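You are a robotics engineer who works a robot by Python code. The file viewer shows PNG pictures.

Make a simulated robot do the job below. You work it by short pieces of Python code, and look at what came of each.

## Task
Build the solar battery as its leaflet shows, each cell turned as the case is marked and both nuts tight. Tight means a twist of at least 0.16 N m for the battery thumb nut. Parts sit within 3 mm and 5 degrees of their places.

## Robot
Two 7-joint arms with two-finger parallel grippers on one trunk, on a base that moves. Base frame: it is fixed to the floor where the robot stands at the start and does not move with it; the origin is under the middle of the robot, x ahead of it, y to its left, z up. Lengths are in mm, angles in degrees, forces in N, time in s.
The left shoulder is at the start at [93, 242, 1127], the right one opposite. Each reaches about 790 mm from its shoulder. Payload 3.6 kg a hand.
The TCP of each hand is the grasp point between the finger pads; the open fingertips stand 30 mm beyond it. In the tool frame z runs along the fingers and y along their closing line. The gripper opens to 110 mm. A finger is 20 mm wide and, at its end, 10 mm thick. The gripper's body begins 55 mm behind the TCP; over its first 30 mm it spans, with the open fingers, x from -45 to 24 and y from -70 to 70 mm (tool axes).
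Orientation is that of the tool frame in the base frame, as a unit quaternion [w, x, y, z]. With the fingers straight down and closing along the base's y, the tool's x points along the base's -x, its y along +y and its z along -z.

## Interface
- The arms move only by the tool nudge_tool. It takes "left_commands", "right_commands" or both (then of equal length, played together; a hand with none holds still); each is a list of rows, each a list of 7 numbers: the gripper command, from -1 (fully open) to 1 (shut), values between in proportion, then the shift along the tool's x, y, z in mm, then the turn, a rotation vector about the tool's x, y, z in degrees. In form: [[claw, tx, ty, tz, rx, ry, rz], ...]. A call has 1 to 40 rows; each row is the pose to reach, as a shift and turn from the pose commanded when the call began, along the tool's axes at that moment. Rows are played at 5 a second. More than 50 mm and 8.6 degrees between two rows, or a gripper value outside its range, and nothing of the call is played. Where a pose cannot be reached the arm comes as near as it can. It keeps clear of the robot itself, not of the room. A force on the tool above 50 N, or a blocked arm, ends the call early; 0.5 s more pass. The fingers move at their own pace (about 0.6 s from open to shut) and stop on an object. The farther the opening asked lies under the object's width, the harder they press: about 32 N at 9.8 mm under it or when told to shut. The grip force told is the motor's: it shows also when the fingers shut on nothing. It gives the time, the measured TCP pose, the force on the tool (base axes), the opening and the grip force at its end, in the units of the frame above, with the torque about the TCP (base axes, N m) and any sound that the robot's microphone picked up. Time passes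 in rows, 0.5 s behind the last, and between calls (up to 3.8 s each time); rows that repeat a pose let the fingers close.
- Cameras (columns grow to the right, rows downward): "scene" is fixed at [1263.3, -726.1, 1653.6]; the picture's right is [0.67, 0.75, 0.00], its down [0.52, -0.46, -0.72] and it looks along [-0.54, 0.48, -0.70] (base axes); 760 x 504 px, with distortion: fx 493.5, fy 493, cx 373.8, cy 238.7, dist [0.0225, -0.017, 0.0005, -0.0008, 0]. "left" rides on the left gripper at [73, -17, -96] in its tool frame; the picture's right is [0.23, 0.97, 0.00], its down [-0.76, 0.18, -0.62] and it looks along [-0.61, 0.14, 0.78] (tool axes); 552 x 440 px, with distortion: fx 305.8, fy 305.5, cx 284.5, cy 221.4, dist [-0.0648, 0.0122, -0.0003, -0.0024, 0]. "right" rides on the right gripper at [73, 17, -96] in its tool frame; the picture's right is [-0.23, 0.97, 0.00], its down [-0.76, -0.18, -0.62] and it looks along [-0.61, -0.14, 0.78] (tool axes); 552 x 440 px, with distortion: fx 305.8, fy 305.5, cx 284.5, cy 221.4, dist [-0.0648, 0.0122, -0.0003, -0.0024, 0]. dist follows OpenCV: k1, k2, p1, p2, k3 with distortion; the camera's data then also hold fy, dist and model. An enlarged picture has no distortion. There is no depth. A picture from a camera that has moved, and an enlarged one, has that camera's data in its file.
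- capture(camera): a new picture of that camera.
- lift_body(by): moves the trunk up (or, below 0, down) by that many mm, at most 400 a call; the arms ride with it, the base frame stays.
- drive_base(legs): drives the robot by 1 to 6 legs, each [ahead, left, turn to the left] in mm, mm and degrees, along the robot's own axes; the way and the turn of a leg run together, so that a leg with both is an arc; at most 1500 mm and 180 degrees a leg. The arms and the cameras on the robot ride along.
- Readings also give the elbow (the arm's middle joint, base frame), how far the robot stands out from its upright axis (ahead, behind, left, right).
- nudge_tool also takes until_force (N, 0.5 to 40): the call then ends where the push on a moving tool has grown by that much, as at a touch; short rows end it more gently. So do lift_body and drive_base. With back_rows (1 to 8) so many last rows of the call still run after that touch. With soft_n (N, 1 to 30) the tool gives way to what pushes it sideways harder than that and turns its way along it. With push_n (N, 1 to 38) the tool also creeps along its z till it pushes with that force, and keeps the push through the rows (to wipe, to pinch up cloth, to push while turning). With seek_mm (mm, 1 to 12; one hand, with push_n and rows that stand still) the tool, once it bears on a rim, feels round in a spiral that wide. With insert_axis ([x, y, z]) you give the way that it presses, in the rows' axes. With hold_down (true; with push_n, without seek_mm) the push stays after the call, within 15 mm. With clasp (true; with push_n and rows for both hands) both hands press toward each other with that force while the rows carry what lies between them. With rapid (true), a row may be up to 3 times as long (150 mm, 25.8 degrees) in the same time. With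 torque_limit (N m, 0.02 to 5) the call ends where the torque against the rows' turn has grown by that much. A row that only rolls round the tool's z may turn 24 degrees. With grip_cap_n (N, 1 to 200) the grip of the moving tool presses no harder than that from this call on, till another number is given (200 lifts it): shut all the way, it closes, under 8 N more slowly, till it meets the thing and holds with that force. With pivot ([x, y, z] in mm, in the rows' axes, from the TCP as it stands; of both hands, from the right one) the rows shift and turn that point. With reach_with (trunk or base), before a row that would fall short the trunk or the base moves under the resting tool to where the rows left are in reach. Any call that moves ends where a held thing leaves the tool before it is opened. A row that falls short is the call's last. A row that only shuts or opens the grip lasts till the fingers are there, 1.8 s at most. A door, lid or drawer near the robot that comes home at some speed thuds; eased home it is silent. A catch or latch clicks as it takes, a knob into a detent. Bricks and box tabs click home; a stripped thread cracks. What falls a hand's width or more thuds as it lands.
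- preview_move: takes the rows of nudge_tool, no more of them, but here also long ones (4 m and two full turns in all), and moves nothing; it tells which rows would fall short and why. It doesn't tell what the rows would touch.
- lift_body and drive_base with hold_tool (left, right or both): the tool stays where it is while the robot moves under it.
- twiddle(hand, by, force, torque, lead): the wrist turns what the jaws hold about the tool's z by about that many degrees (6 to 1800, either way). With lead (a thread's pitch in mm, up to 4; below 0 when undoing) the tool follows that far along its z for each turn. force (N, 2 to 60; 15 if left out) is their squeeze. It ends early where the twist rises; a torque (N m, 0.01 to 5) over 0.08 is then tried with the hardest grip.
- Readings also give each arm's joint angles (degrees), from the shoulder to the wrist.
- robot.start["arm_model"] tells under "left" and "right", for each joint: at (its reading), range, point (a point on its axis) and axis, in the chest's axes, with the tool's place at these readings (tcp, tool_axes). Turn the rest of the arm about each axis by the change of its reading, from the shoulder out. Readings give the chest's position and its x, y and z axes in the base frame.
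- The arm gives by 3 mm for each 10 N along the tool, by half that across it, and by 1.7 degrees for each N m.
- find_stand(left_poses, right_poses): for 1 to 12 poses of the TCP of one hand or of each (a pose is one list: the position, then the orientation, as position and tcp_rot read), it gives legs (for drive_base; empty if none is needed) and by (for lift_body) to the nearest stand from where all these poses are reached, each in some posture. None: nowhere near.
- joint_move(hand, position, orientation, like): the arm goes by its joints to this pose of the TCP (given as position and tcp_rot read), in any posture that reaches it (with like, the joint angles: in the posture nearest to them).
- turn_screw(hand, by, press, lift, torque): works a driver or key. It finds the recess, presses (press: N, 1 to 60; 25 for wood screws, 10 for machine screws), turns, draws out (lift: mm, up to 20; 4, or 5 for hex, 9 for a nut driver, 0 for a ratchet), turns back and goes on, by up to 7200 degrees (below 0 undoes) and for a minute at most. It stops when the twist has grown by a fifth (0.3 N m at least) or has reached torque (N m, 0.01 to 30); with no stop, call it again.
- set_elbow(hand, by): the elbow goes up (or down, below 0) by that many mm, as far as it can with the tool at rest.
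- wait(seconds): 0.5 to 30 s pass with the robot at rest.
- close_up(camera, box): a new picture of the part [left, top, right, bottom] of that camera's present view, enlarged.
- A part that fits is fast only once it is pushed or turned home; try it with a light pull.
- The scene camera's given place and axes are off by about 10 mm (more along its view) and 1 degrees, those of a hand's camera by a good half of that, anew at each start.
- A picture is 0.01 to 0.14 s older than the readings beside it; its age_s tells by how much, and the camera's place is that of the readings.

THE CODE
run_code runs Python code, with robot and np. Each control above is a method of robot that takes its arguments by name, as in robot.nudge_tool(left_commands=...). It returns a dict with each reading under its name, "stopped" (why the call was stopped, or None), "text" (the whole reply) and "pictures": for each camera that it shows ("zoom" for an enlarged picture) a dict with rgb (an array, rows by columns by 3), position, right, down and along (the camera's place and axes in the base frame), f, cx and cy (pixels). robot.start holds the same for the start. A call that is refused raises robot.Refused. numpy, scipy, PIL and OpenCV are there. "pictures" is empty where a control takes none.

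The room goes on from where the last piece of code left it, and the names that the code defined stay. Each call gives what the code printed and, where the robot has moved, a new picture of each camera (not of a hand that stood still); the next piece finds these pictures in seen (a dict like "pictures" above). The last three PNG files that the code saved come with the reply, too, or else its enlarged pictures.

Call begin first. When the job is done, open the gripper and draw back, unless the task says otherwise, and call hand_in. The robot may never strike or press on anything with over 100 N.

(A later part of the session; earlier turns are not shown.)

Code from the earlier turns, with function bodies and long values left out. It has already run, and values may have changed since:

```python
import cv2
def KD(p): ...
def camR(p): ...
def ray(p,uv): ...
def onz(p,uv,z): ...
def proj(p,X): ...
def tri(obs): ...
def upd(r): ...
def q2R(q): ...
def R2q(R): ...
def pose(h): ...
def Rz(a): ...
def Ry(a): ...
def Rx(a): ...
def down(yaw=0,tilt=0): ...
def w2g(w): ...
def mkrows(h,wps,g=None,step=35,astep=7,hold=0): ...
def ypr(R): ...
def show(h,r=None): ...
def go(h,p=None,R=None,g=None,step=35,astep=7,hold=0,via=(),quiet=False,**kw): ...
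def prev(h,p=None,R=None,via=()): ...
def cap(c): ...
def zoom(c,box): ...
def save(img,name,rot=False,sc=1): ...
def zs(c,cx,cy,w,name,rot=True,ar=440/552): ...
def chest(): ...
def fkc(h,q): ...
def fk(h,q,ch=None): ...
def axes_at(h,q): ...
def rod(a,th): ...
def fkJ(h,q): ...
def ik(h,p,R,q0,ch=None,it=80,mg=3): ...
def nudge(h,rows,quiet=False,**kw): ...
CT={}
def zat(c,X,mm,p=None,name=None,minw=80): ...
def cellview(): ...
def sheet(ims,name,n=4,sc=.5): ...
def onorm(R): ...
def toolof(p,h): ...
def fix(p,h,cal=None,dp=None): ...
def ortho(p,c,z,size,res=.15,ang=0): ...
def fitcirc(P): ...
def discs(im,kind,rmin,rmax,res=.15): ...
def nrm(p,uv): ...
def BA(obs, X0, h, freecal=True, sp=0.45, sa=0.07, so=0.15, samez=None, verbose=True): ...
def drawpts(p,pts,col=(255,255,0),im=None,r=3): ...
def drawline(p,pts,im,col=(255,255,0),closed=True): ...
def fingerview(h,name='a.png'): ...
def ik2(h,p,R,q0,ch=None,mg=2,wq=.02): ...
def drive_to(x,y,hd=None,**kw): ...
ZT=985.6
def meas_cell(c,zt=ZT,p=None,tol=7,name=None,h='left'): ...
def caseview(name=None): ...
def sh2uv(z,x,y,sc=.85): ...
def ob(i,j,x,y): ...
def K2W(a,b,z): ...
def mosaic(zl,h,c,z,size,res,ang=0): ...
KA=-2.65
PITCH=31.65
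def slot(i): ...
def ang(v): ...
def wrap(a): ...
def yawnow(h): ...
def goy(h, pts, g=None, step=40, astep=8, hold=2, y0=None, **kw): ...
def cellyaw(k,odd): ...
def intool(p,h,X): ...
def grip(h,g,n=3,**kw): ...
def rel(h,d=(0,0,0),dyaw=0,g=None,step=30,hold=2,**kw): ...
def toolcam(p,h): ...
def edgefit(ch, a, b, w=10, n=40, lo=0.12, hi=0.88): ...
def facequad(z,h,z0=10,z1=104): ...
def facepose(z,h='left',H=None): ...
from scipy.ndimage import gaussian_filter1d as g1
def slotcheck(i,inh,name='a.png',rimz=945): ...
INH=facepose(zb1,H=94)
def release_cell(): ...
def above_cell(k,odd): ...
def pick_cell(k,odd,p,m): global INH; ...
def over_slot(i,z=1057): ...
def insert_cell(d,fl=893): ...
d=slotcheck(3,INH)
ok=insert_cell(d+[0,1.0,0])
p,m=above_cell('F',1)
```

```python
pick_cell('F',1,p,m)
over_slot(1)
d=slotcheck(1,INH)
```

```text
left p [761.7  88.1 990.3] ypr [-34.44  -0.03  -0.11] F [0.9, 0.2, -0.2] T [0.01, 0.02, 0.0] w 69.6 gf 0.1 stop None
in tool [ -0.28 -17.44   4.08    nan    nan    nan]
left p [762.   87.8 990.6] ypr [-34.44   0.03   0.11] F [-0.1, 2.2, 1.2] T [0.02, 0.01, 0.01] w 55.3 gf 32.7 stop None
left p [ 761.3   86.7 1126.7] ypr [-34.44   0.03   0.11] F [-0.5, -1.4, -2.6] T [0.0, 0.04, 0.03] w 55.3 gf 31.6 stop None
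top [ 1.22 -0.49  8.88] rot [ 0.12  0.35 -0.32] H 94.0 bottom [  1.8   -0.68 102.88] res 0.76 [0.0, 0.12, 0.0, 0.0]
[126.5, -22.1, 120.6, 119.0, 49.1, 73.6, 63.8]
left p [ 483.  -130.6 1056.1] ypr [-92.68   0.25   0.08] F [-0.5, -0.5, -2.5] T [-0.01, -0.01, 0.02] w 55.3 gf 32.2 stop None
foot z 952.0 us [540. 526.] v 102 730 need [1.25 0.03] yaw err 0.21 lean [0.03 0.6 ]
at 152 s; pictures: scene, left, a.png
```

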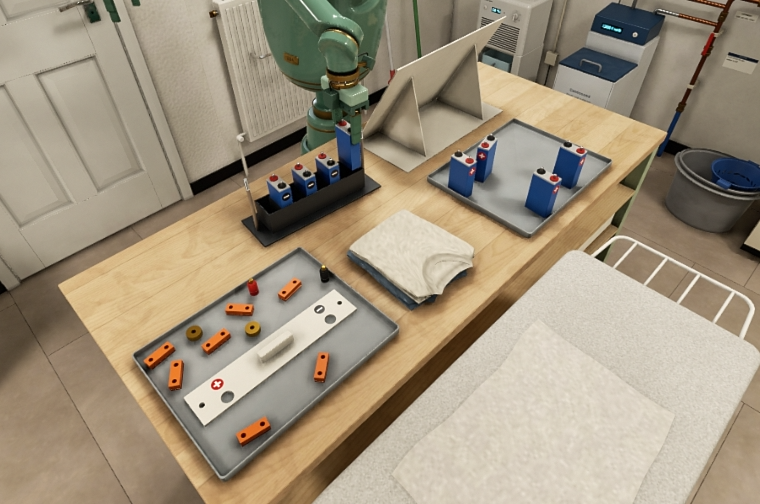

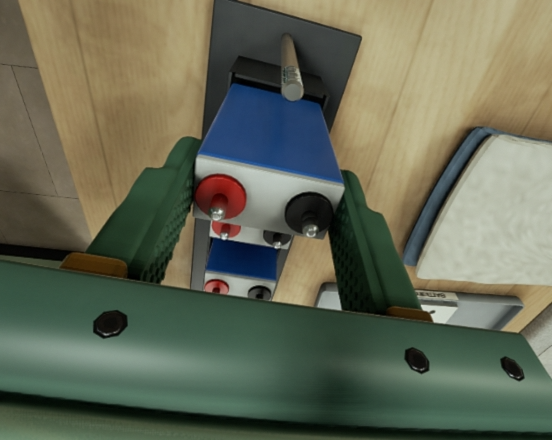

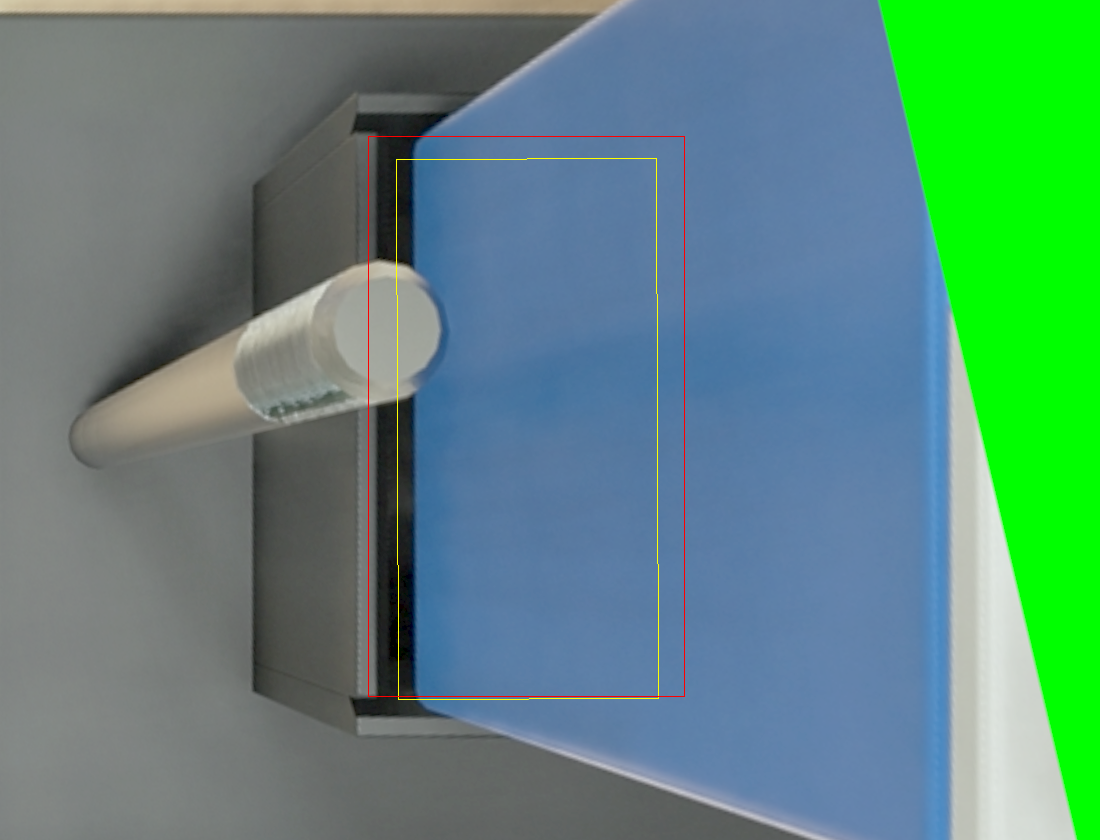

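```python
def level(d=np.zeros(3),dz=0):
    p0,R0=pose('left');p=cap('left');T,R=toolof(p,'left');Rm=onorm(R0+R);bot,Rb=INH
    dR=down(KA-90)@(Rm@Rb).T
    return go('left',p0+R0@bot+d+[0,0,dz]-dR@R0@bot,dR@R0,hold=3)
level(np.array([1.25,-.3,0]))
d=slotcheck(1,INH,None)
d=d+[0,-.9+.5,0]
ok=insert_cell(d);assert ok
release_cell()
p,m=above_cell('C',0)
```

```text
left p [ 484.1 -128.6 1054.9] ypr [-93.16  -0.48   0.18] F [0.2, 1.1, -3.0] T [0.02, -0.01, -0.01] w 55.3 gf 31.5 stop None
foot z 952.0 us [517. 540.] v 99 727 need [-0.2   0.19] yaw err -0.26 lean [ 0.08 -0.14]
left p [ 485.5 -128.7 1002.9] ypr [-93.24  -0.24   0.09] F [-1.6, 1.9, -3.2] T [0.12, 0.05, 0.06] w 55.3 gf 32.1 stop None
left p [ 484.7 -129.6  994.5] ypr [-93.24  -0.16   0.17] F [0.0, 1.2, -1.1] T [0.12, 0.09, 0.05] w 55.3 gf 31.6 stop stopped in row 7 (left hand): the force on the tool changed by as much as was asked; the commanded pose now lies on the row's line, as far along as the tool got
  >> stopped in row 7 (left hand): the force on the tool changed by as much as was asked; the commanded pose now lies on the row's line, as far along as the tool got
foot z 891.6224012570406
left p [ 484.6 -129.9  994.1] ypr [-93.16  -0.56   0.42] F [-0.3, -0.1, 0.6] T [0.0, 0.03, -0.01] w 67.8 gf 0.1 stop None
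left p [ 681.8  138.3 1070.2] ypr [-163.32   -0.21   -0.15] F [0.1, -0.1, 0.6] T [0.02, 0.06, 0.02] w 70.0 gf 0.0 stop None
[151.4, 39.8, 107.8, 104.8, 26.2, 40.6, -20.7] [510.8, 71.8, 1482.6]
C [ 0.06  0.1  -0.06  0.29  0.05  0.1 ]
at 164 s; pictures: scene, left, a.png
```

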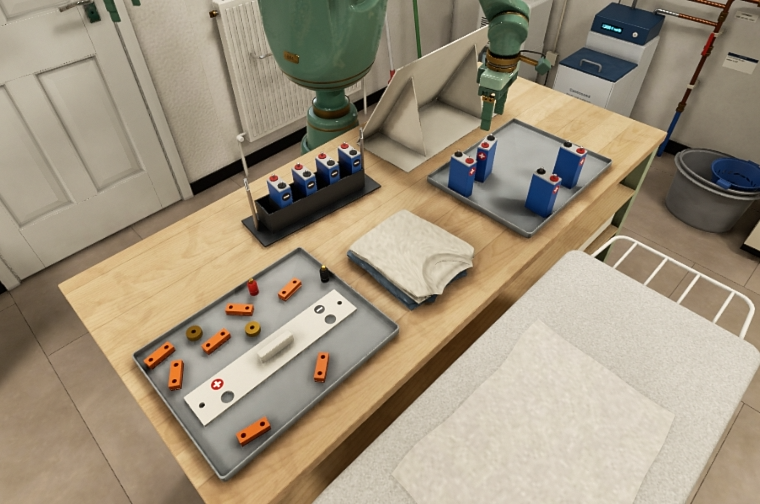

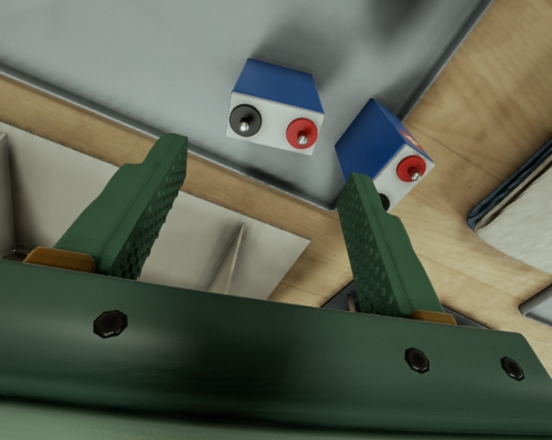

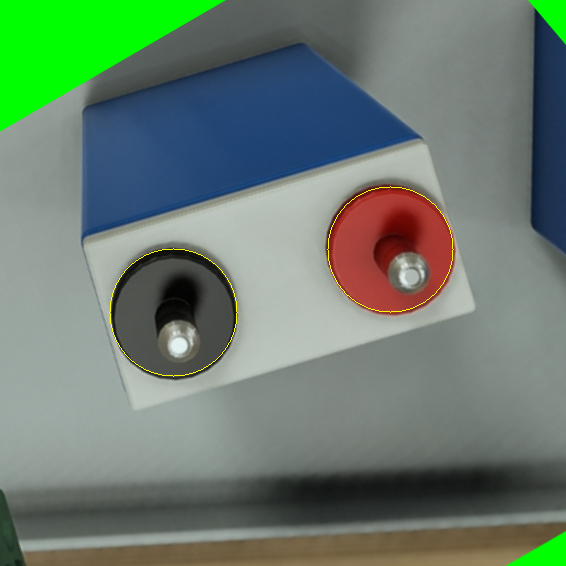

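```python
def evencheck(i,name='a.png',rimz=945):
    p=cap('left');T,R=toolof(p,'left');bot,Rb=INH;B=T+R@bot
    s=slot(i-1);z2=zat('left',K2W(0,(5.5-i)*PITCH,rimz),135,fix(p,'left'))
    im,bk=ortho(fix(z2,'left'),s,rimz,(110,84),.1,KA);im=(255*(im/255.)**.55).astype(np.uint8);g=im.astype(float).mean(2)
    def px(X):
        d=Rz(-KA)@(np.array([X[0],X[1],0])-[s[0],s[1],0]);return np.array([549.5-d[1]/.1,419.5-d[0]/.1])
    pr=np.median(g[200:640],0);rd=g1(pr,3)-g1(pr,10);u=int(549.5-.5*PITCH/.1);uc=u-28+rd[u-28:u+22].argmax()+.5*PITCH/.1
    pr=np.median(g[:,365:385] if i==2 else g[:,310:385],1);rd=g1(pr,7)-g1(pr,20)
    v1=70+rd[70:150].argmax();v2=700+rd[700:780].argmax();vc=(v1+v2)/2;f=px(B)
    cv2.rectangle(im,(int(uc-158),int(vc-280)),(int(uc+158),int(vc+280)),(255,0,0),1)
    if name: save(im,name)
    d=Rz(KA)@np.array([-(vc-f[1])*.1,-(uc+PITCH*10-f[0])*.1,0])
    nb=np.array([K2W(a,(5.5-i)*PITCH,991.6) for a in(-17,17)]);m=meas_cell(nb,991.6,p)
    d2=np.r_[(m.mean(0)+Rz(KA)@[0,-PITCH,0]-B)[:2],0]
    print('foot z',B[2].round(1),'u',round(uc),'v',v1,v2,'need',d[:2],'by neighbour',d2[:2],'yaw err',round(ang(R@Rb@[0,1,0])-KA,2),'lean',np.degrees((R@Rb@[0,0,1])[:2]))
    return d,d2
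pick_cell('C',0,p,m)
over_slot(6,1112)
d,d2=evencheck(6)
```

```text
left p [680.  137.9 990. ] ypr [-163.56   -0.02    0.11] F [-0.5, -0.2, 0.2] T [0.03, 0.0, -0.04] w 70.0 gf 0.0 stop None
in tool [  1.3   17.39   4.36   1.69 -17.02   4.27]
left p [682.5 137.8 989.6] ypr [-163.45    0.37   -0.18] F [1.0, -0.3, 1.5] T [-0.03, 0.02, -0.03] w 55.7 gf 31.9 stop None
left p [ 683.4  135.7 1128.3] ypr [-163.45    0.26   -0.19] F [0.3, 0.7, -2.6] T [0.01, -0.03, -0.01] w 55.7 gf 31.8 stop None
top [ 0.43 -0.67  9.19] rot [-0.33  0.25  0.21] H 94.0 bottom [  0.84  -0.13 103.18] res 0.45 [0.0, 0.45, 0.02, 0.0]
[112.9, -20.9, 116.9, 83.3, 43.7, 87.3, 87.2]
left p [ 475.3 -288.7 1112.9] ypr [-92.59  -0.08   0.08] F [-0.1, 0.1, -2.7] T [-0.04, 0.0, 0.0] w 55.7 gf 32.2 stop None
foot z 1009.8 u 525 v 113 735 need [0.75 5.6 ] by neighbour [nan nan] yaw err -0.04 lean [0.37 0.08]
at 176 s; pictures: scene, left, a.png
```

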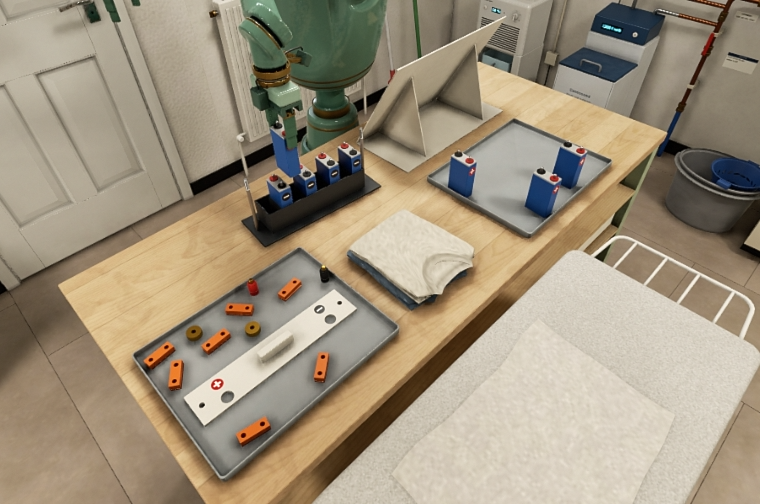

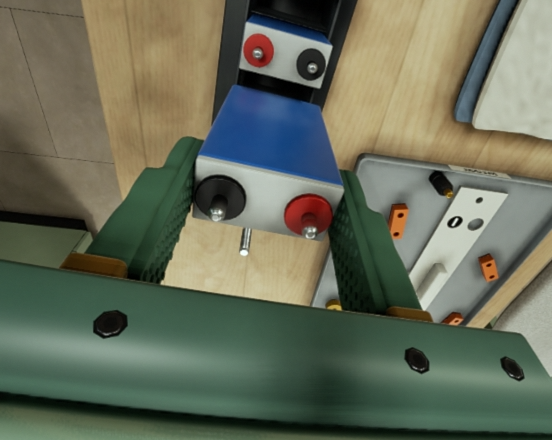

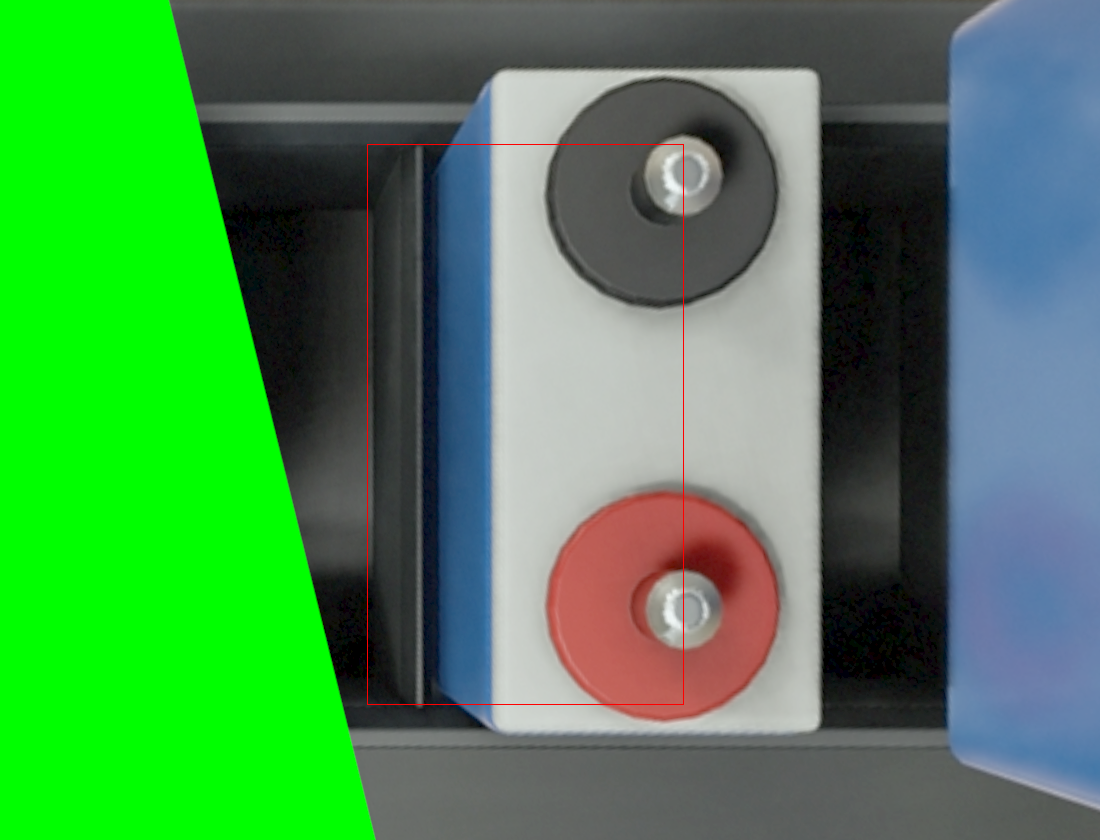

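```python
def discs(im,kind,rmin,rmax,res=.15):
    f=cv2.GaussianBlur(im,(0,0),1).astype(float);R_,G_,B_=f[...,0],f[...,1],f[...,2];out=[]
    ms=[((R_-G_>45)&(R_>1.5*G_))] if kind=='red' else [((f.max(2)<t)&(abs(B_-R_)<22)&(G_-R_<10)) for t in(120,90,60,40)]
    for m in ms:
        m=cv2.morphologyEx(m.astype(np.uint8),cv2.MORPH_OPEN,np.ones((3,3)))
        for c in cv2.findContours(m,cv2.RETR_LIST,cv2.CHAIN_APPROX_NONE)[0]:
            if len(c)<100 or len(c)>1500: continue
            x,q=fitcirc(c[:,0].astype(float))
            if rmin<x[2]*res<rmax and q>.55: out.append((x,q))
        if out and max(o[1] for o in out)>.8: break
    return sorted(out,key=lambda o:-o[1])
def evencheck(i,name='a.png',rimz=945):
    p=cap('left');T,R=toolof(p,'left');bot,Rb=INH;B=T+R@bot
    s=slot(i-1);z2=zat('left',K2W(0,(5.5-i)*PITCH,rimz),135,fix(p,'left'))
    im,bk=ortho(fix(z2,'left'),s,rimz,(110,84),.1,KA);im=(255*(im/255.)**.55).astype(np.uint8);g=im.astype(float).mean(2)
    def px(X):
        d=Rz(-KA)@(np.array([X[0],X[1],0])-[s[0],s[1],0]);return np.array([549.5-d[1]/.1,419.5-d[0]/.1])
    pr=np.median(g[200:640],0);rd=g1(pr,3)-g1(pr,10);u=int(549.5-.5*PITCH/.1);uc=u-28+rd[u-28:u+40].argmax()+.5*PITCH/.1
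    pr=np.median(g[:,365:395],1);rd=g1(pr,7)-g1(pr,20)
    v1=70+rd[70:150].argmax();v2=700+rd[700:780].argmax();vc=(v1+v2)/2;f=px(B)
    cv2.rectangle(im,(int(uc-158),int(vc-280)),(int(uc+158),int(vc+280)),(255,0,0),1)
    if name: save(im,name,sc=.7)
    d=Rz(KA)@np.array([-(vc-f[1])*.1,-(uc+PITCH*10-f[0])*.1,0])
    nb=np.array([K2W(a,(5.5-i)*PITCH,991.6) for a in(-17,17)]);m=meas_cell(nb,991.6,p)
    d2=np.r_[(m.mean(0)+Rz(KA)@[0,-PITCH,0]-B)[:2],0]
    print('foot z',B[2].round(1),'u',round(uc),'v',v1,v2,'need',d[:2],'by neighbour',d2[:2],'yaw err',round(ang(R@Rb@[0,1,0])-KA,2),'lean',np.degrees((R@Rb@[0,0,1])[:2]))
    return d,d2
d,d2=evencheck(6,None)
assert np.linalg.norm(d)<3
level(d)
r=rel('left',[0,0,-56],step=8,until_force=5)
d,d2=evencheck(6)
```

```text
foot z 1009.8 u 576 v 113 738 need [0.36 0.51] by neighbour [ 0.42 -0.37] yaw err -0.04 lean [0.37 0.08]
left p [ 477.3 -288.1 1113. ] ypr [-92.43  -0.26  -0.72] F [-1.4, 0.2, -3.0] T [0.02, -0.02, 0.02] w 55.7 gf 31.6 stop None
left p [ 477.4 -287.  1056.8] ypr [-92.43  -0.1   -0.73] F [-0.7, -0.3, -2.8] T [-0.01, 0.0, 0.0] w 55.7 gf 32.0 stop None
foot z 954.3 u 557 v 115 742 need [-0.17 -0.56] by neighbour [ 0.09 -1.47] yaw err -0.01 lean [-0.41  0.16]
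at 179 s; pictures: scene, left, a.png
```

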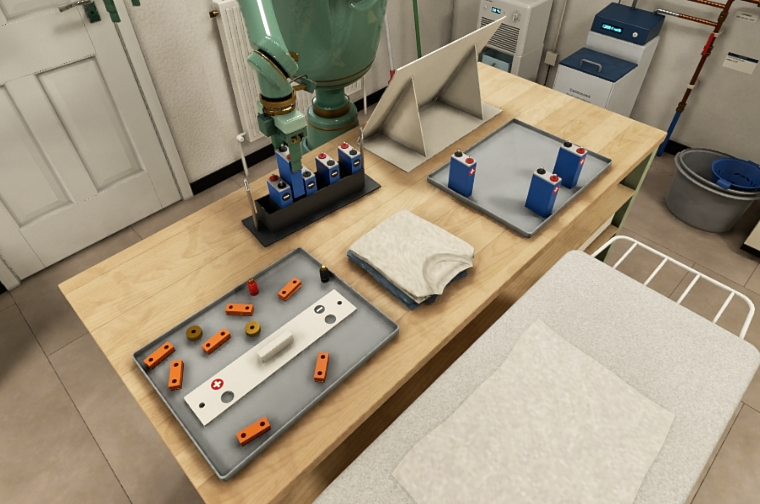

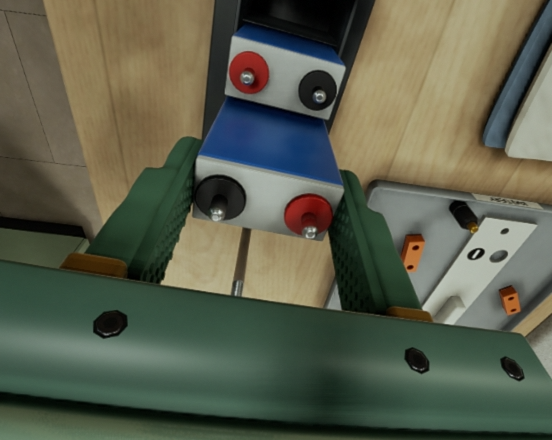

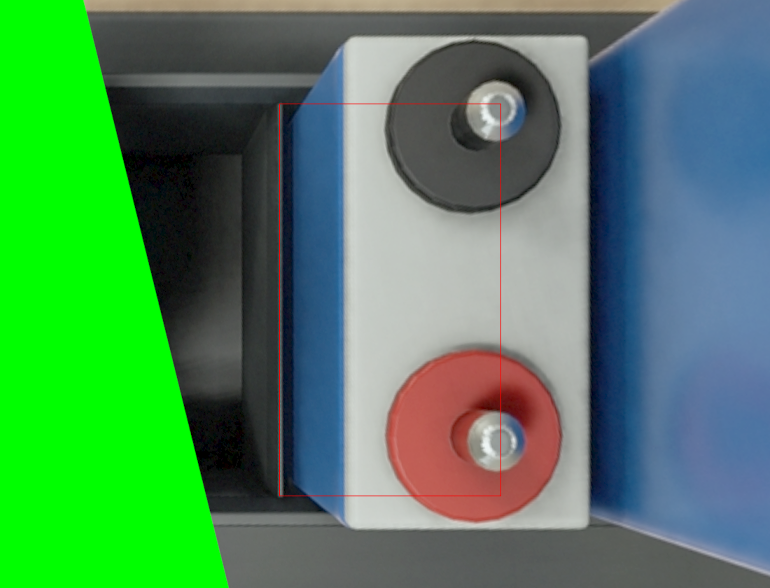

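```python
ok=insert_cell(d+[0,.5,0]);assert ok
release_cell()
CT['E']=np.array([[703.6,46.6,ZT],[669.6,47.2,ZT]])
p,m=above_cell('E',0)
```

```text
left p [ 476.5 -288.  1004.6] ypr [-92.43  -0.26  -0.56] F [0.2, -0.4, -3.4] T [-0.04, -0.15, 0.0] w 55.7 gf 31.6 stop None
left p [ 476.7 -288.9  995.7] ypr [-92.27  -0.17  -0.64] F [-0.6, -0.3, -1.4] T [0.04, -0.04, -0.01] w 55.7 gf 31.9 stop stopped in row 7 (left hand): the force on the tool changed by as much as was asked; the commanded pose now lies on the row's line, as far along as the tool got
  >> stopped in row 7 (left hand): the force on the tool changed by as much as was asked; the commanded pose now lies on the row's line, as far along as the tool got
foot z 892.515658834048
left p [ 476.7 -288.5  995.7] ypr [-92.43   0.07  -0.57] F [-0.1, 0.6, -0.7] T [0.01, -0.02, 0.01] w 67.3 gf 0.1 stop None
left p [ 688.5   46.4 1067.2] ypr [-91.38  -0.24   0.08] F [0.4, 1.2, -0.6] T [-0.02, 0.02, -0.01] w 69.4 gf 0.1 stop None
[118.1, 24.6, 111.7, 99.6, 51.8, 66.1, 37.2] [468.1, -62.3, 1408.1]
E [ 0.19 -0.87  0.    0.28 -0.79  0.  ]
at 190 s; pictures: scene, left, a.png
```

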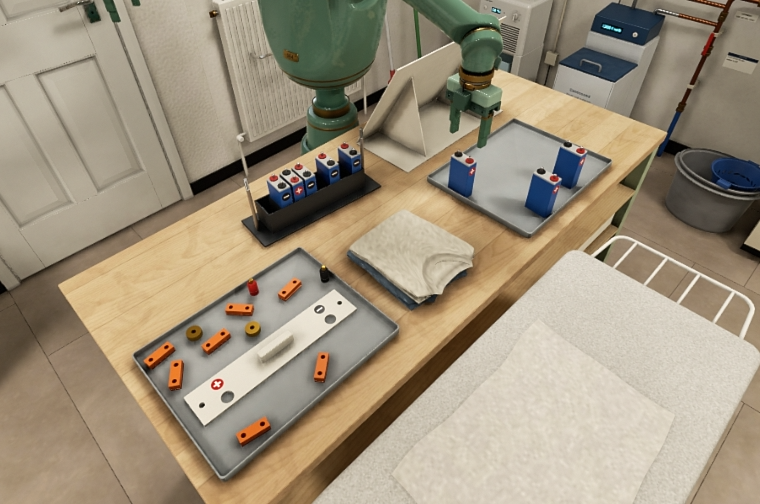

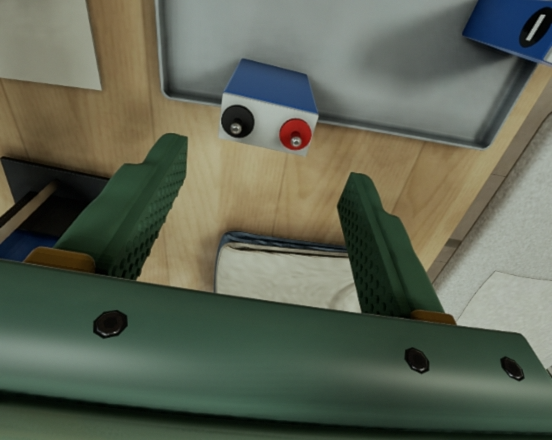

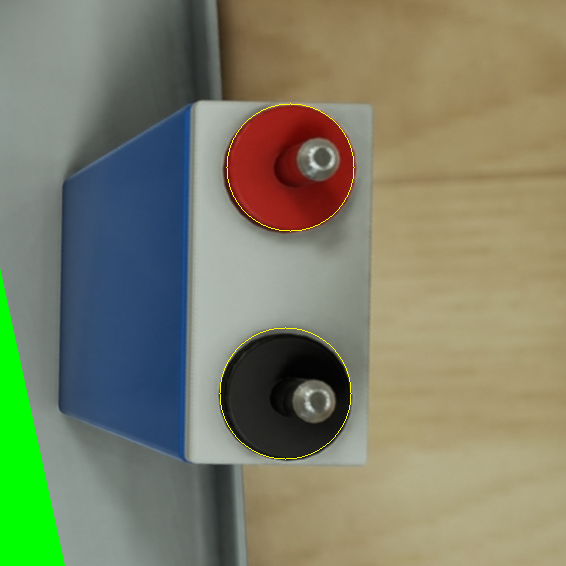

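```python
pick_cell('E',0,p,m)
over_slot(8,1112)
d,d2=evencheck(8)
```

```text
left p [685.8  44.6 990.1] ypr [-90.81   0.08   0.08] F [-0.2, -0.1, -0.1] T [-0.03, -0.03, 0.0] w 69.4 gf 0.1 stop None
in tool [   nan    nan    nan   2.53 -17.16   4.02]
left p [685.9  44.5 990.3] ypr [-90.81   0.     0.  ] F [0.4, 0.7, 0.3] T [-0.06, -0.02, 0.01] w 55.3 gf 32.0 stop None
left p [ 687.9   44.6 1130.2] ypr [-90.81   0.16  -0.16] F [0.2, 0.1, -2.5] T [0.02, 0.0, -0.03] w 55.3 gf 32.1 stop None
top [ 2.83 -0.4   8.61] rot [0.04 0.36 0.27] H 94.0 bottom [  3.42  -0.46 102.61] res 0.56 [0.07, 0.0, 0.06, 0.0]
[106.7, -16.3, 112.8, 63.0, 41.4, 94.8, 96.7]
left p [ 473.9 -351.5 1111.3] ypr [-92.76  -0.08   0.24] F [-0.3, -0.4, -3.6] T [-0.03, 0.02, -0.02] w 55.3 gf 32.4 stop None
foot z 1008.6 u 579 v 88 729 need [ 0.59 -4.59] by neighbour [-1.15 -4.62] yaw err -0.28 lean [0.08 0.21]
at 201 s; pictures: scene, left, a.png
```

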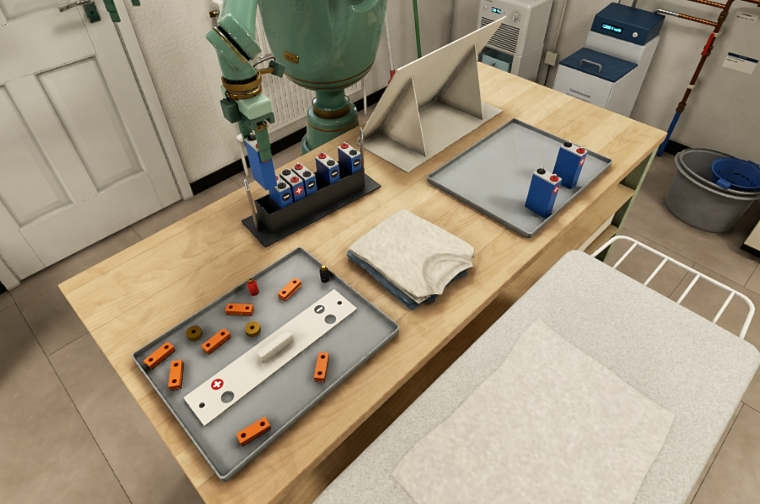

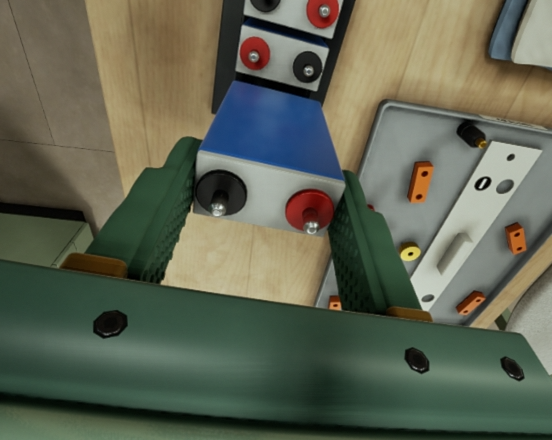

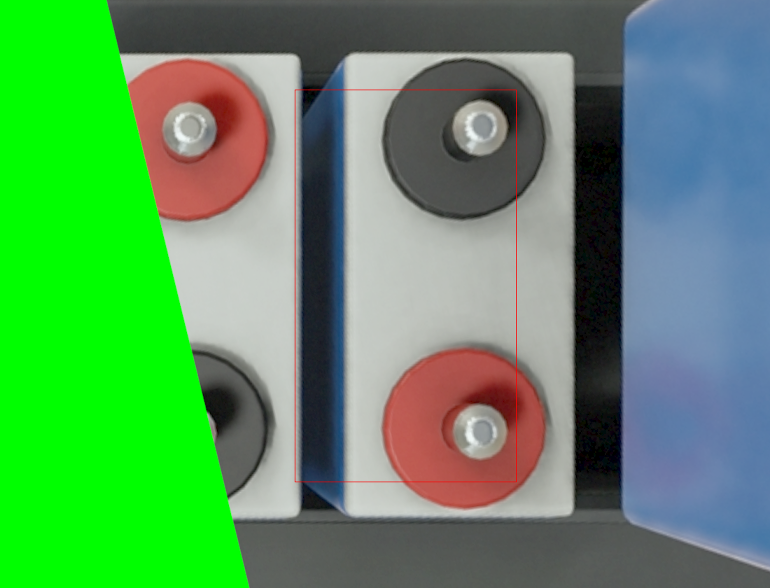

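```python
level(d2+[0,1.1,0])
r=rel('left',[0,0,-55],step=8,until_force=5)
d,d2=evencheck(8)
```

```text
left p [ 472.9 -353.9 1110.5] ypr [-92.27  -0.33  -0.32] F [0.1, 0.1, -2.7] T [0.01, 0.01, 0.05] w 55.3 gf 32.0 stop None
left p [ 473.5 -354.2 1056.3] ypr [-92.27  -0.33  -0.32] F [-0.9, 0.0, -3.0] T [0.0, -0.01, 0.01] w 55.3 gf 32.3 stop None
foot z 954.8 u 585 v 70 739 need [ 3.04 -1.79] by neighbour [ 1.05 -1.25] yaw err 0.24 lean [-0.36 -0.03]
at 205 s; pictures: scene, left, a.png
```

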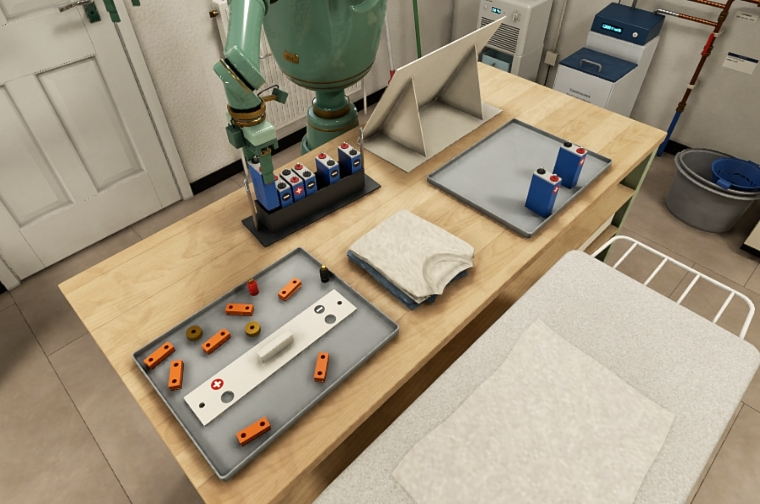

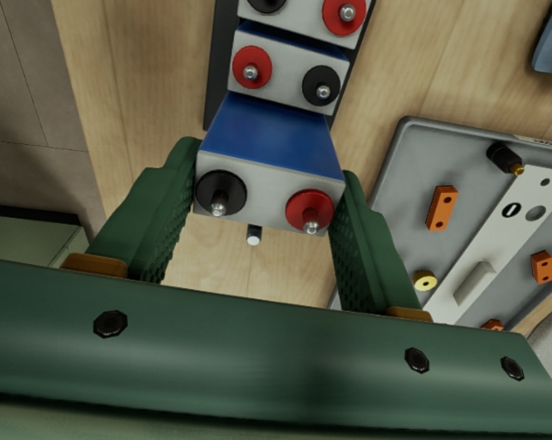

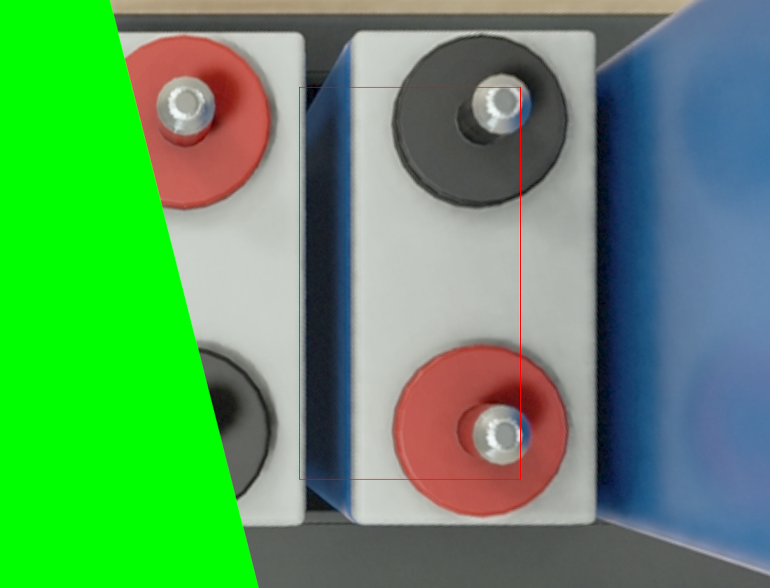

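```python
ok=insert_cell(d2+[-.2,1.1,0]);assert ok
release_cell()
p,m=above_cell('H',0)
prev('left',[*CT['H'].mean(0)[:2],990],down(cellyaw('H',0)))
```

```text
left p [ 473.3 -354.3 1005. ] ypr [-92.27  -0.25  -0.4 ] F [-0.7, 0.6, -2.6] T [0.16, 0.06, -0.03] w 55.3 gf 32.1 stop None
left p [ 473.8 -354.2  996. ] ypr [-92.27  -0.17  -0.16] F [-0.4, 2.0, -2.1] T [0.15, -0.03, -0.04] w 55.3 gf 31.7 stop stopped in row 6 (left hand): the force on the tool changed by as much as was asked; the commanded pose now lies on the row's line, as far along as the tool got
  >> stopped in row 6 (left hand): the force on the tool changed by as much as was asked; the commanded pose now lies on the row's line, as far along as the tool got
foot z 893.3949039508245
left p [ 473.9 -354.7  996.4] ypr [-92.27  -0.17  -0.16] F [-0.7, 1.2, -0.7] T [0.0, 0.01, 0.02] w 67.8 gf 0.0 stop None
left p [ 836.2  260.1 1067.3] ypr [-90.97   0.     0.  ] F [0.0, -0.3, -0.3] T [-0.03, 0.01, -0.02] w 69.6 gf 0.0 stop None
[122.1, 70.3, 98.9, 46.9, 32.6, 85.3, 33.6] [582.8, 139.6, 1332.2]
H [-0.51 -1.23  0.02  0.2  -1.13  0.04]
every row is in reach
at 218 s; pictures: scene, left, a.png
```

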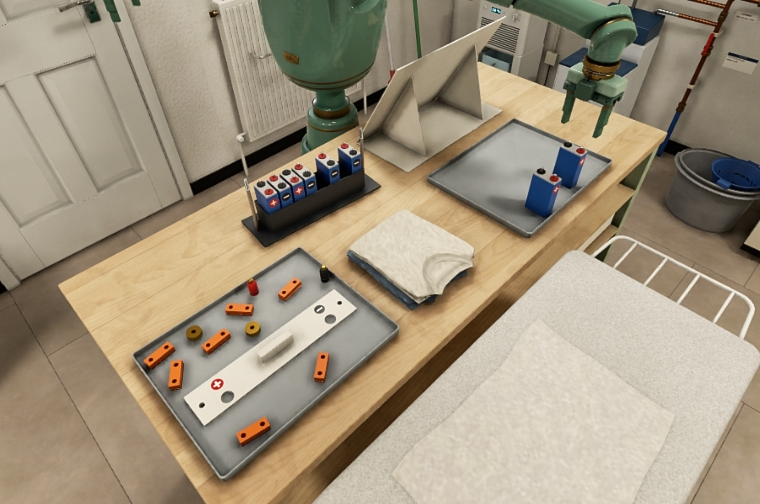

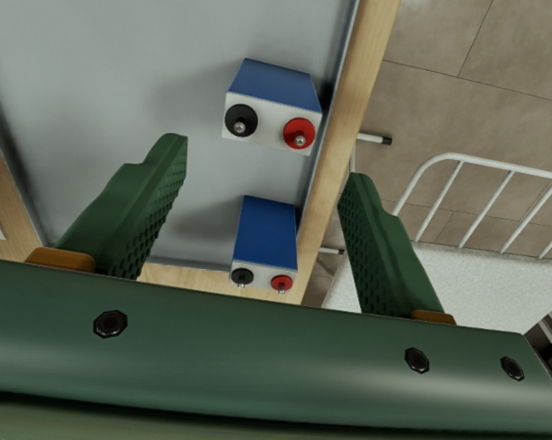

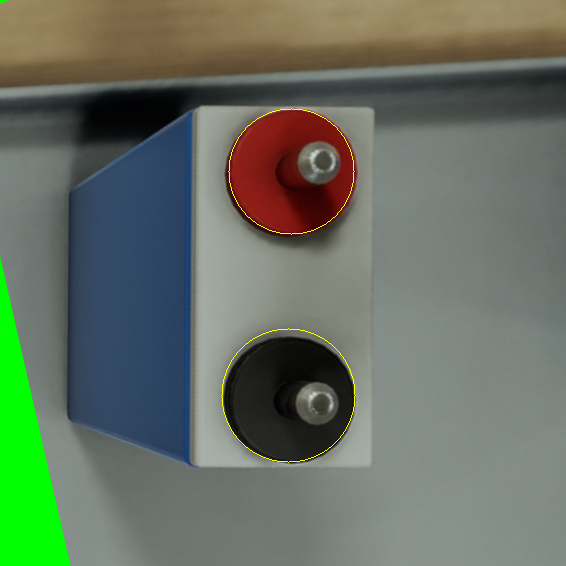

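```python
def discs(im,kind,rmin,rmax,res=.15):
    f=cv2.GaussianBlur(im,(0,0),1).astype(float);R_,G_,B_=f[...,0],f[...,1],f[...,2];out=[]
    ms=[((R_-G_>45)&(R_>1.5*G_))] if kind=='red' else [((f.max(2)<t)&(abs(B_-R_)<22)&(G_-R_<10)) for t in(30,45,65,90,120)]
    for m in ms:
        m=cv2.morphologyEx(m.astype(np.uint8),cv2.MORPH_OPEN,np.ones((3,3)))
        for c in cv2.findContours(m,cv2.RETR_LIST,cv2.CHAIN_APPROX_NONE)[0]:
            if len(c)<100 or len(c)>1500: continue
            x,q=fitcirc(c[:,0].astype(float))
            if rmin<x[2]*res<rmax and q>.5: out.append((x,q))
    out=sorted(out,key=lambda o:-o[1]+.3*abs(o[0][2]*res-9.6));keep=[]
    for o in out:
        if all(np.linalg.norm(o[0][:2]-k[0][:2])*res>5 for k in keep): keep.append(o)
    return keep
p=cap('left');m=meas_cell(CT['H'],p=p);print(m-CT['H'])
pick_cell('H',0,p,m)
over_slot(4,1112)
d,d2=evencheck(4,None)
assert np.linalg.norm(d-d2)<2.5
level(d+[0,.5,0])
r=rel('left',[0,0,-55],step=8,until_force=5)
d,d2=evencheck(4)
```

```text
[[-0.52 -1.23  0.02]
 [-0.31 -1.12  0.04]]
left p [835.7 260.2 990.8] ypr [-90.32   0.08  -0.08] F [0.5, 0.5, -0.6] T [0.03, -0.02, 0.01] w 69.6 gf 0.0 stop None
in tool [   nan    nan    nan   0.83 -16.79   3.27]
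left p [835.7 260.4 990.6] ypr [-90.49  -0.    -0.16] F [0.2, -0.6, 0.2] T [0.01, 0.04, -0.04] w 56.0 gf 32.2 stop None
left p [ 834.3  261.  1127.6] ypr [-90.65   0.16  -0.16] F [-0.6, -0.4, -3.6] T [-0.02, 0.0, 0.0] w 56.0 gf 32.6 stop None
top [ 1.4  -0.46  7.53] rot [-0.18  0.23 -0.07] H 94.0 bottom [  1.77  -0.16 101.53] res 0.18 [0.03, 0.0, 0.03, 0.0]
[118.5, -23.5, 119.5, 99.9, 46.7, 81.1, 77.6]
left p [ 479.7 -223.6 1111.2] ypr [-92.43   0.16  -0.  ] F [-0.7, 0.5, -3.5] T [0.02, 0.01, -0.02] w 56.0 gf 31.3 stop None
foot z 1010.5 u 556 v 119 744 need [-0.89 -2.01] by neighbour [-0.75 -2.27] yaw err 0.34 lean [0.17 0.24]
left p [ 479.3 -224.3 1111.1] ypr [-92.84  -0.33  -0.32] F [0.6, 0.3, -3.6] T [-0.01, -0.03, -0.03] w 56.0 gf 31.7 stop None
left p [ 479.2 -225.  1057.8] ypr [-92.84  -0.33  -0.32] F [0.4, -0.4, -3.2] T [0.01, 0.0, 0.04] w 56.0 gf 31.9 stop None
foot z 955.1 u 553 v 110 733 need [ 0.18 -0.36] by neighbour [ 0.22 -0.6 ] yaw err -0.2 lean [-0.12 -0.05]
at 233 s; pictures: scene, left, a.png
```

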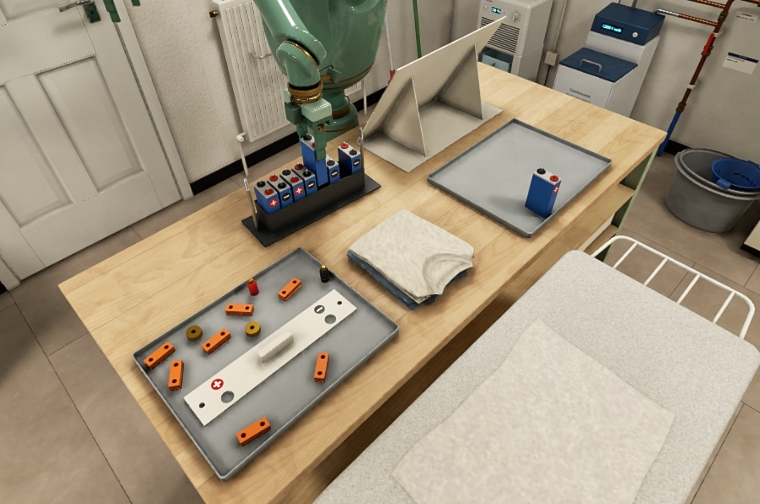

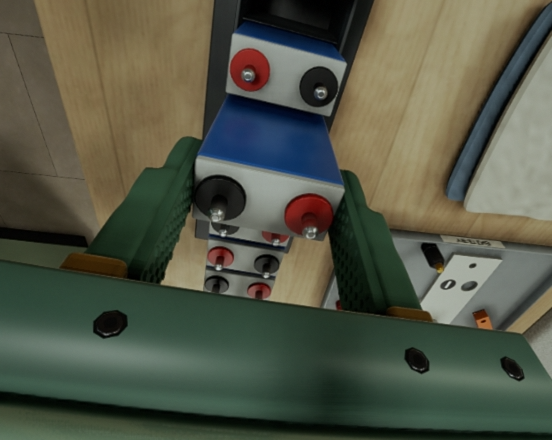

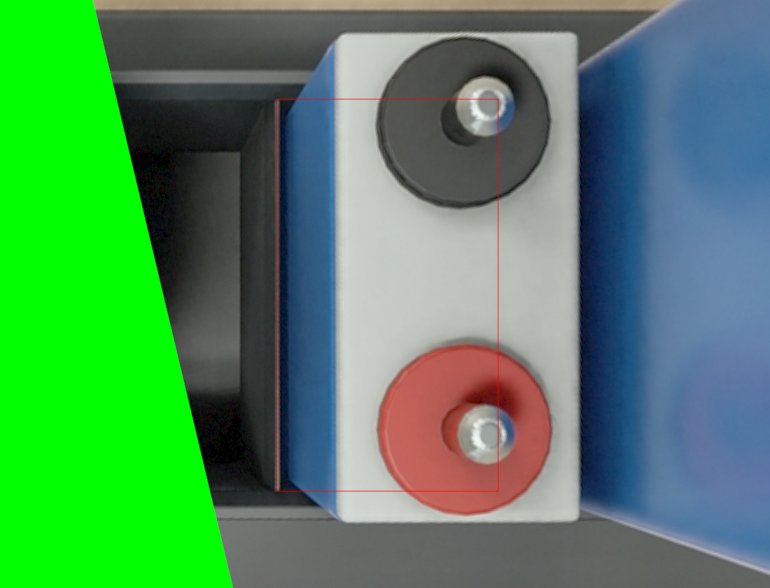

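```python
ok=insert_cell(d+[0,.5,0]);assert ok
release_cell()
p,m=above_cell('G',0)
prev('left',[*CT['G'].mean(0)[:2],990],down(cellyaw('G',0)))
```

```text
left p [ 479.9 -225.6 1001.7] ypr [-92.75  -0.17  -0.16] F [-2.6, -0.2, -2.6] T [-0.03, 0.13, 0.0] w 56.0 gf 32.0 stop None
left p [ 479.9 -224.   994.3] ypr [-92.75  -0.17  -0.16] F [-2.6, -0.8, -1.8] T [-0.01, 0.13, 0.01] w 56.0 gf 31.9 stop stopped in row 6 (left hand): the force on the tool changed by as much as was asked; the commanded pose now lies on the row's line, as far along as the tool got
  >> stopped in row 6 (left hand): the force on the tool changed by as much as was asked; the commanded pose now lies on the row's line, as far along as the tool got
foot z 892.7738906619512
left p [ 481.  -225.3  993.5] ypr [-92.75  -0.17  -0.16] F [0.9, 0.1, 0.3] T [0.0, -0.01, -0.01] w 67.5 gf 0.1 stop None
left p [ 855.9  130.4 1069.9] ypr [-91.94  -0.08  -0.08] F [1.1, -0.7, -0.5] T [0.0, -0.04, -0.01] w 70.0 gf 0.0 stop None
[109.9, 61.8, 113.1, 39.3, 29.4, 87.9, 48.2] [577.2, 84.7, 1320.9]
G [-0.6  -1.05  0.01 -0.35 -1.04  0.04]
every row is in reach
at 245 s; pictures: scene, left, a.png
```

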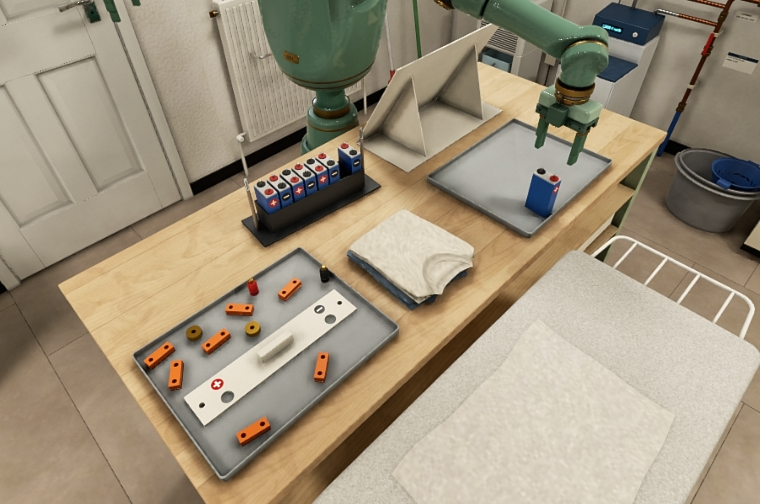

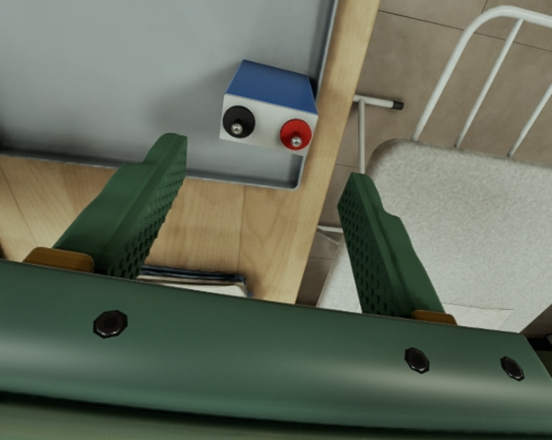

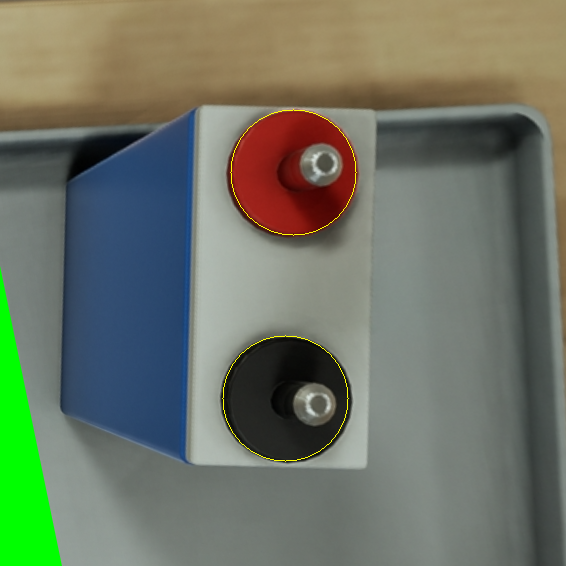

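```python
pick_cell('G',0,p,m)
over_slot(2,1112)
d,d2=evencheck(2,None)
assert np.linalg.norm(d2)<6
level(d2+[0,.9,0])
r=rel('left',[0,0,-55],step=8,until_force=5)
d,d2=evencheck(2)
```

```text
left p [852.2 129.9 988.7] ypr [-91.94   0.08  -0.08] F [-0.6, 0.5, -0.2] T [-0.02, -0.03, 0.0] w 70.0 gf 0.0 stop None
in tool [   nan    nan    nan  -0.15 -16.99   4.42]
left p [852.1 129.8 989. ] ypr [-91.46   0.16  -0.  ] F [0.3, -0.2, -0.2] T [0.0, 0.02, 0.02] w 55.4 gf 31.6 stop None
left p [ 851.6  130.2 1129.5] ypr [-91.46   0.16  -0.  ] F [0.3, -0.6, -3.2] T [-0.02, -0.01, -0.01] w 55.4 gf 32.3 stop None
top [ 0.61 -0.44  7.67] rot [ 0.03  0.04 -0.14] H 94.0 bottom [  0.68  -0.5  101.67] res 0.71 [0.0, 0.0, 0.0, 0.0]
[122.6, -23.4, 120.8, 113.6, 49.9, 75.5, 67.6]
left p [ 480.7 -159.9 1114.6] ypr [-92.84  -0.08   0.08] F [0.4, -0.3, -2.7] T [0.0, 0.0, 0.01] w 55.4 gf 32.2 stop None
foot z 1010.9 u 536 v 103 726 need [2.96 1.46] by neighbour [ 3.   -0.17] yaw err -0.15 lean [ 0.02 -0.09]
left p [ 483.3 -159.9 1113.4] ypr [-92.84  -0.08   0.08] F [-0.7, -0.4, -3.1] T [-0.01, -0.01, -0.01] w 55.4 gf 31.9 stop None
left p [ 483.2 -160.8 1058. ] ypr [-92.84  -0.08   0.08] F [0.7, -0.1, -3.0] T [-0.01, 0.03, 0.0] w 55.4 gf 32.8 stop None
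foot z 957.2 u 533 v 93 720 need [-0.58  1.23] by neighbour [-0.54 -0.49] yaw err -0.17 lean [ 0.1  -0.03]
at 260 s; pictures: scene, left, a.png
```

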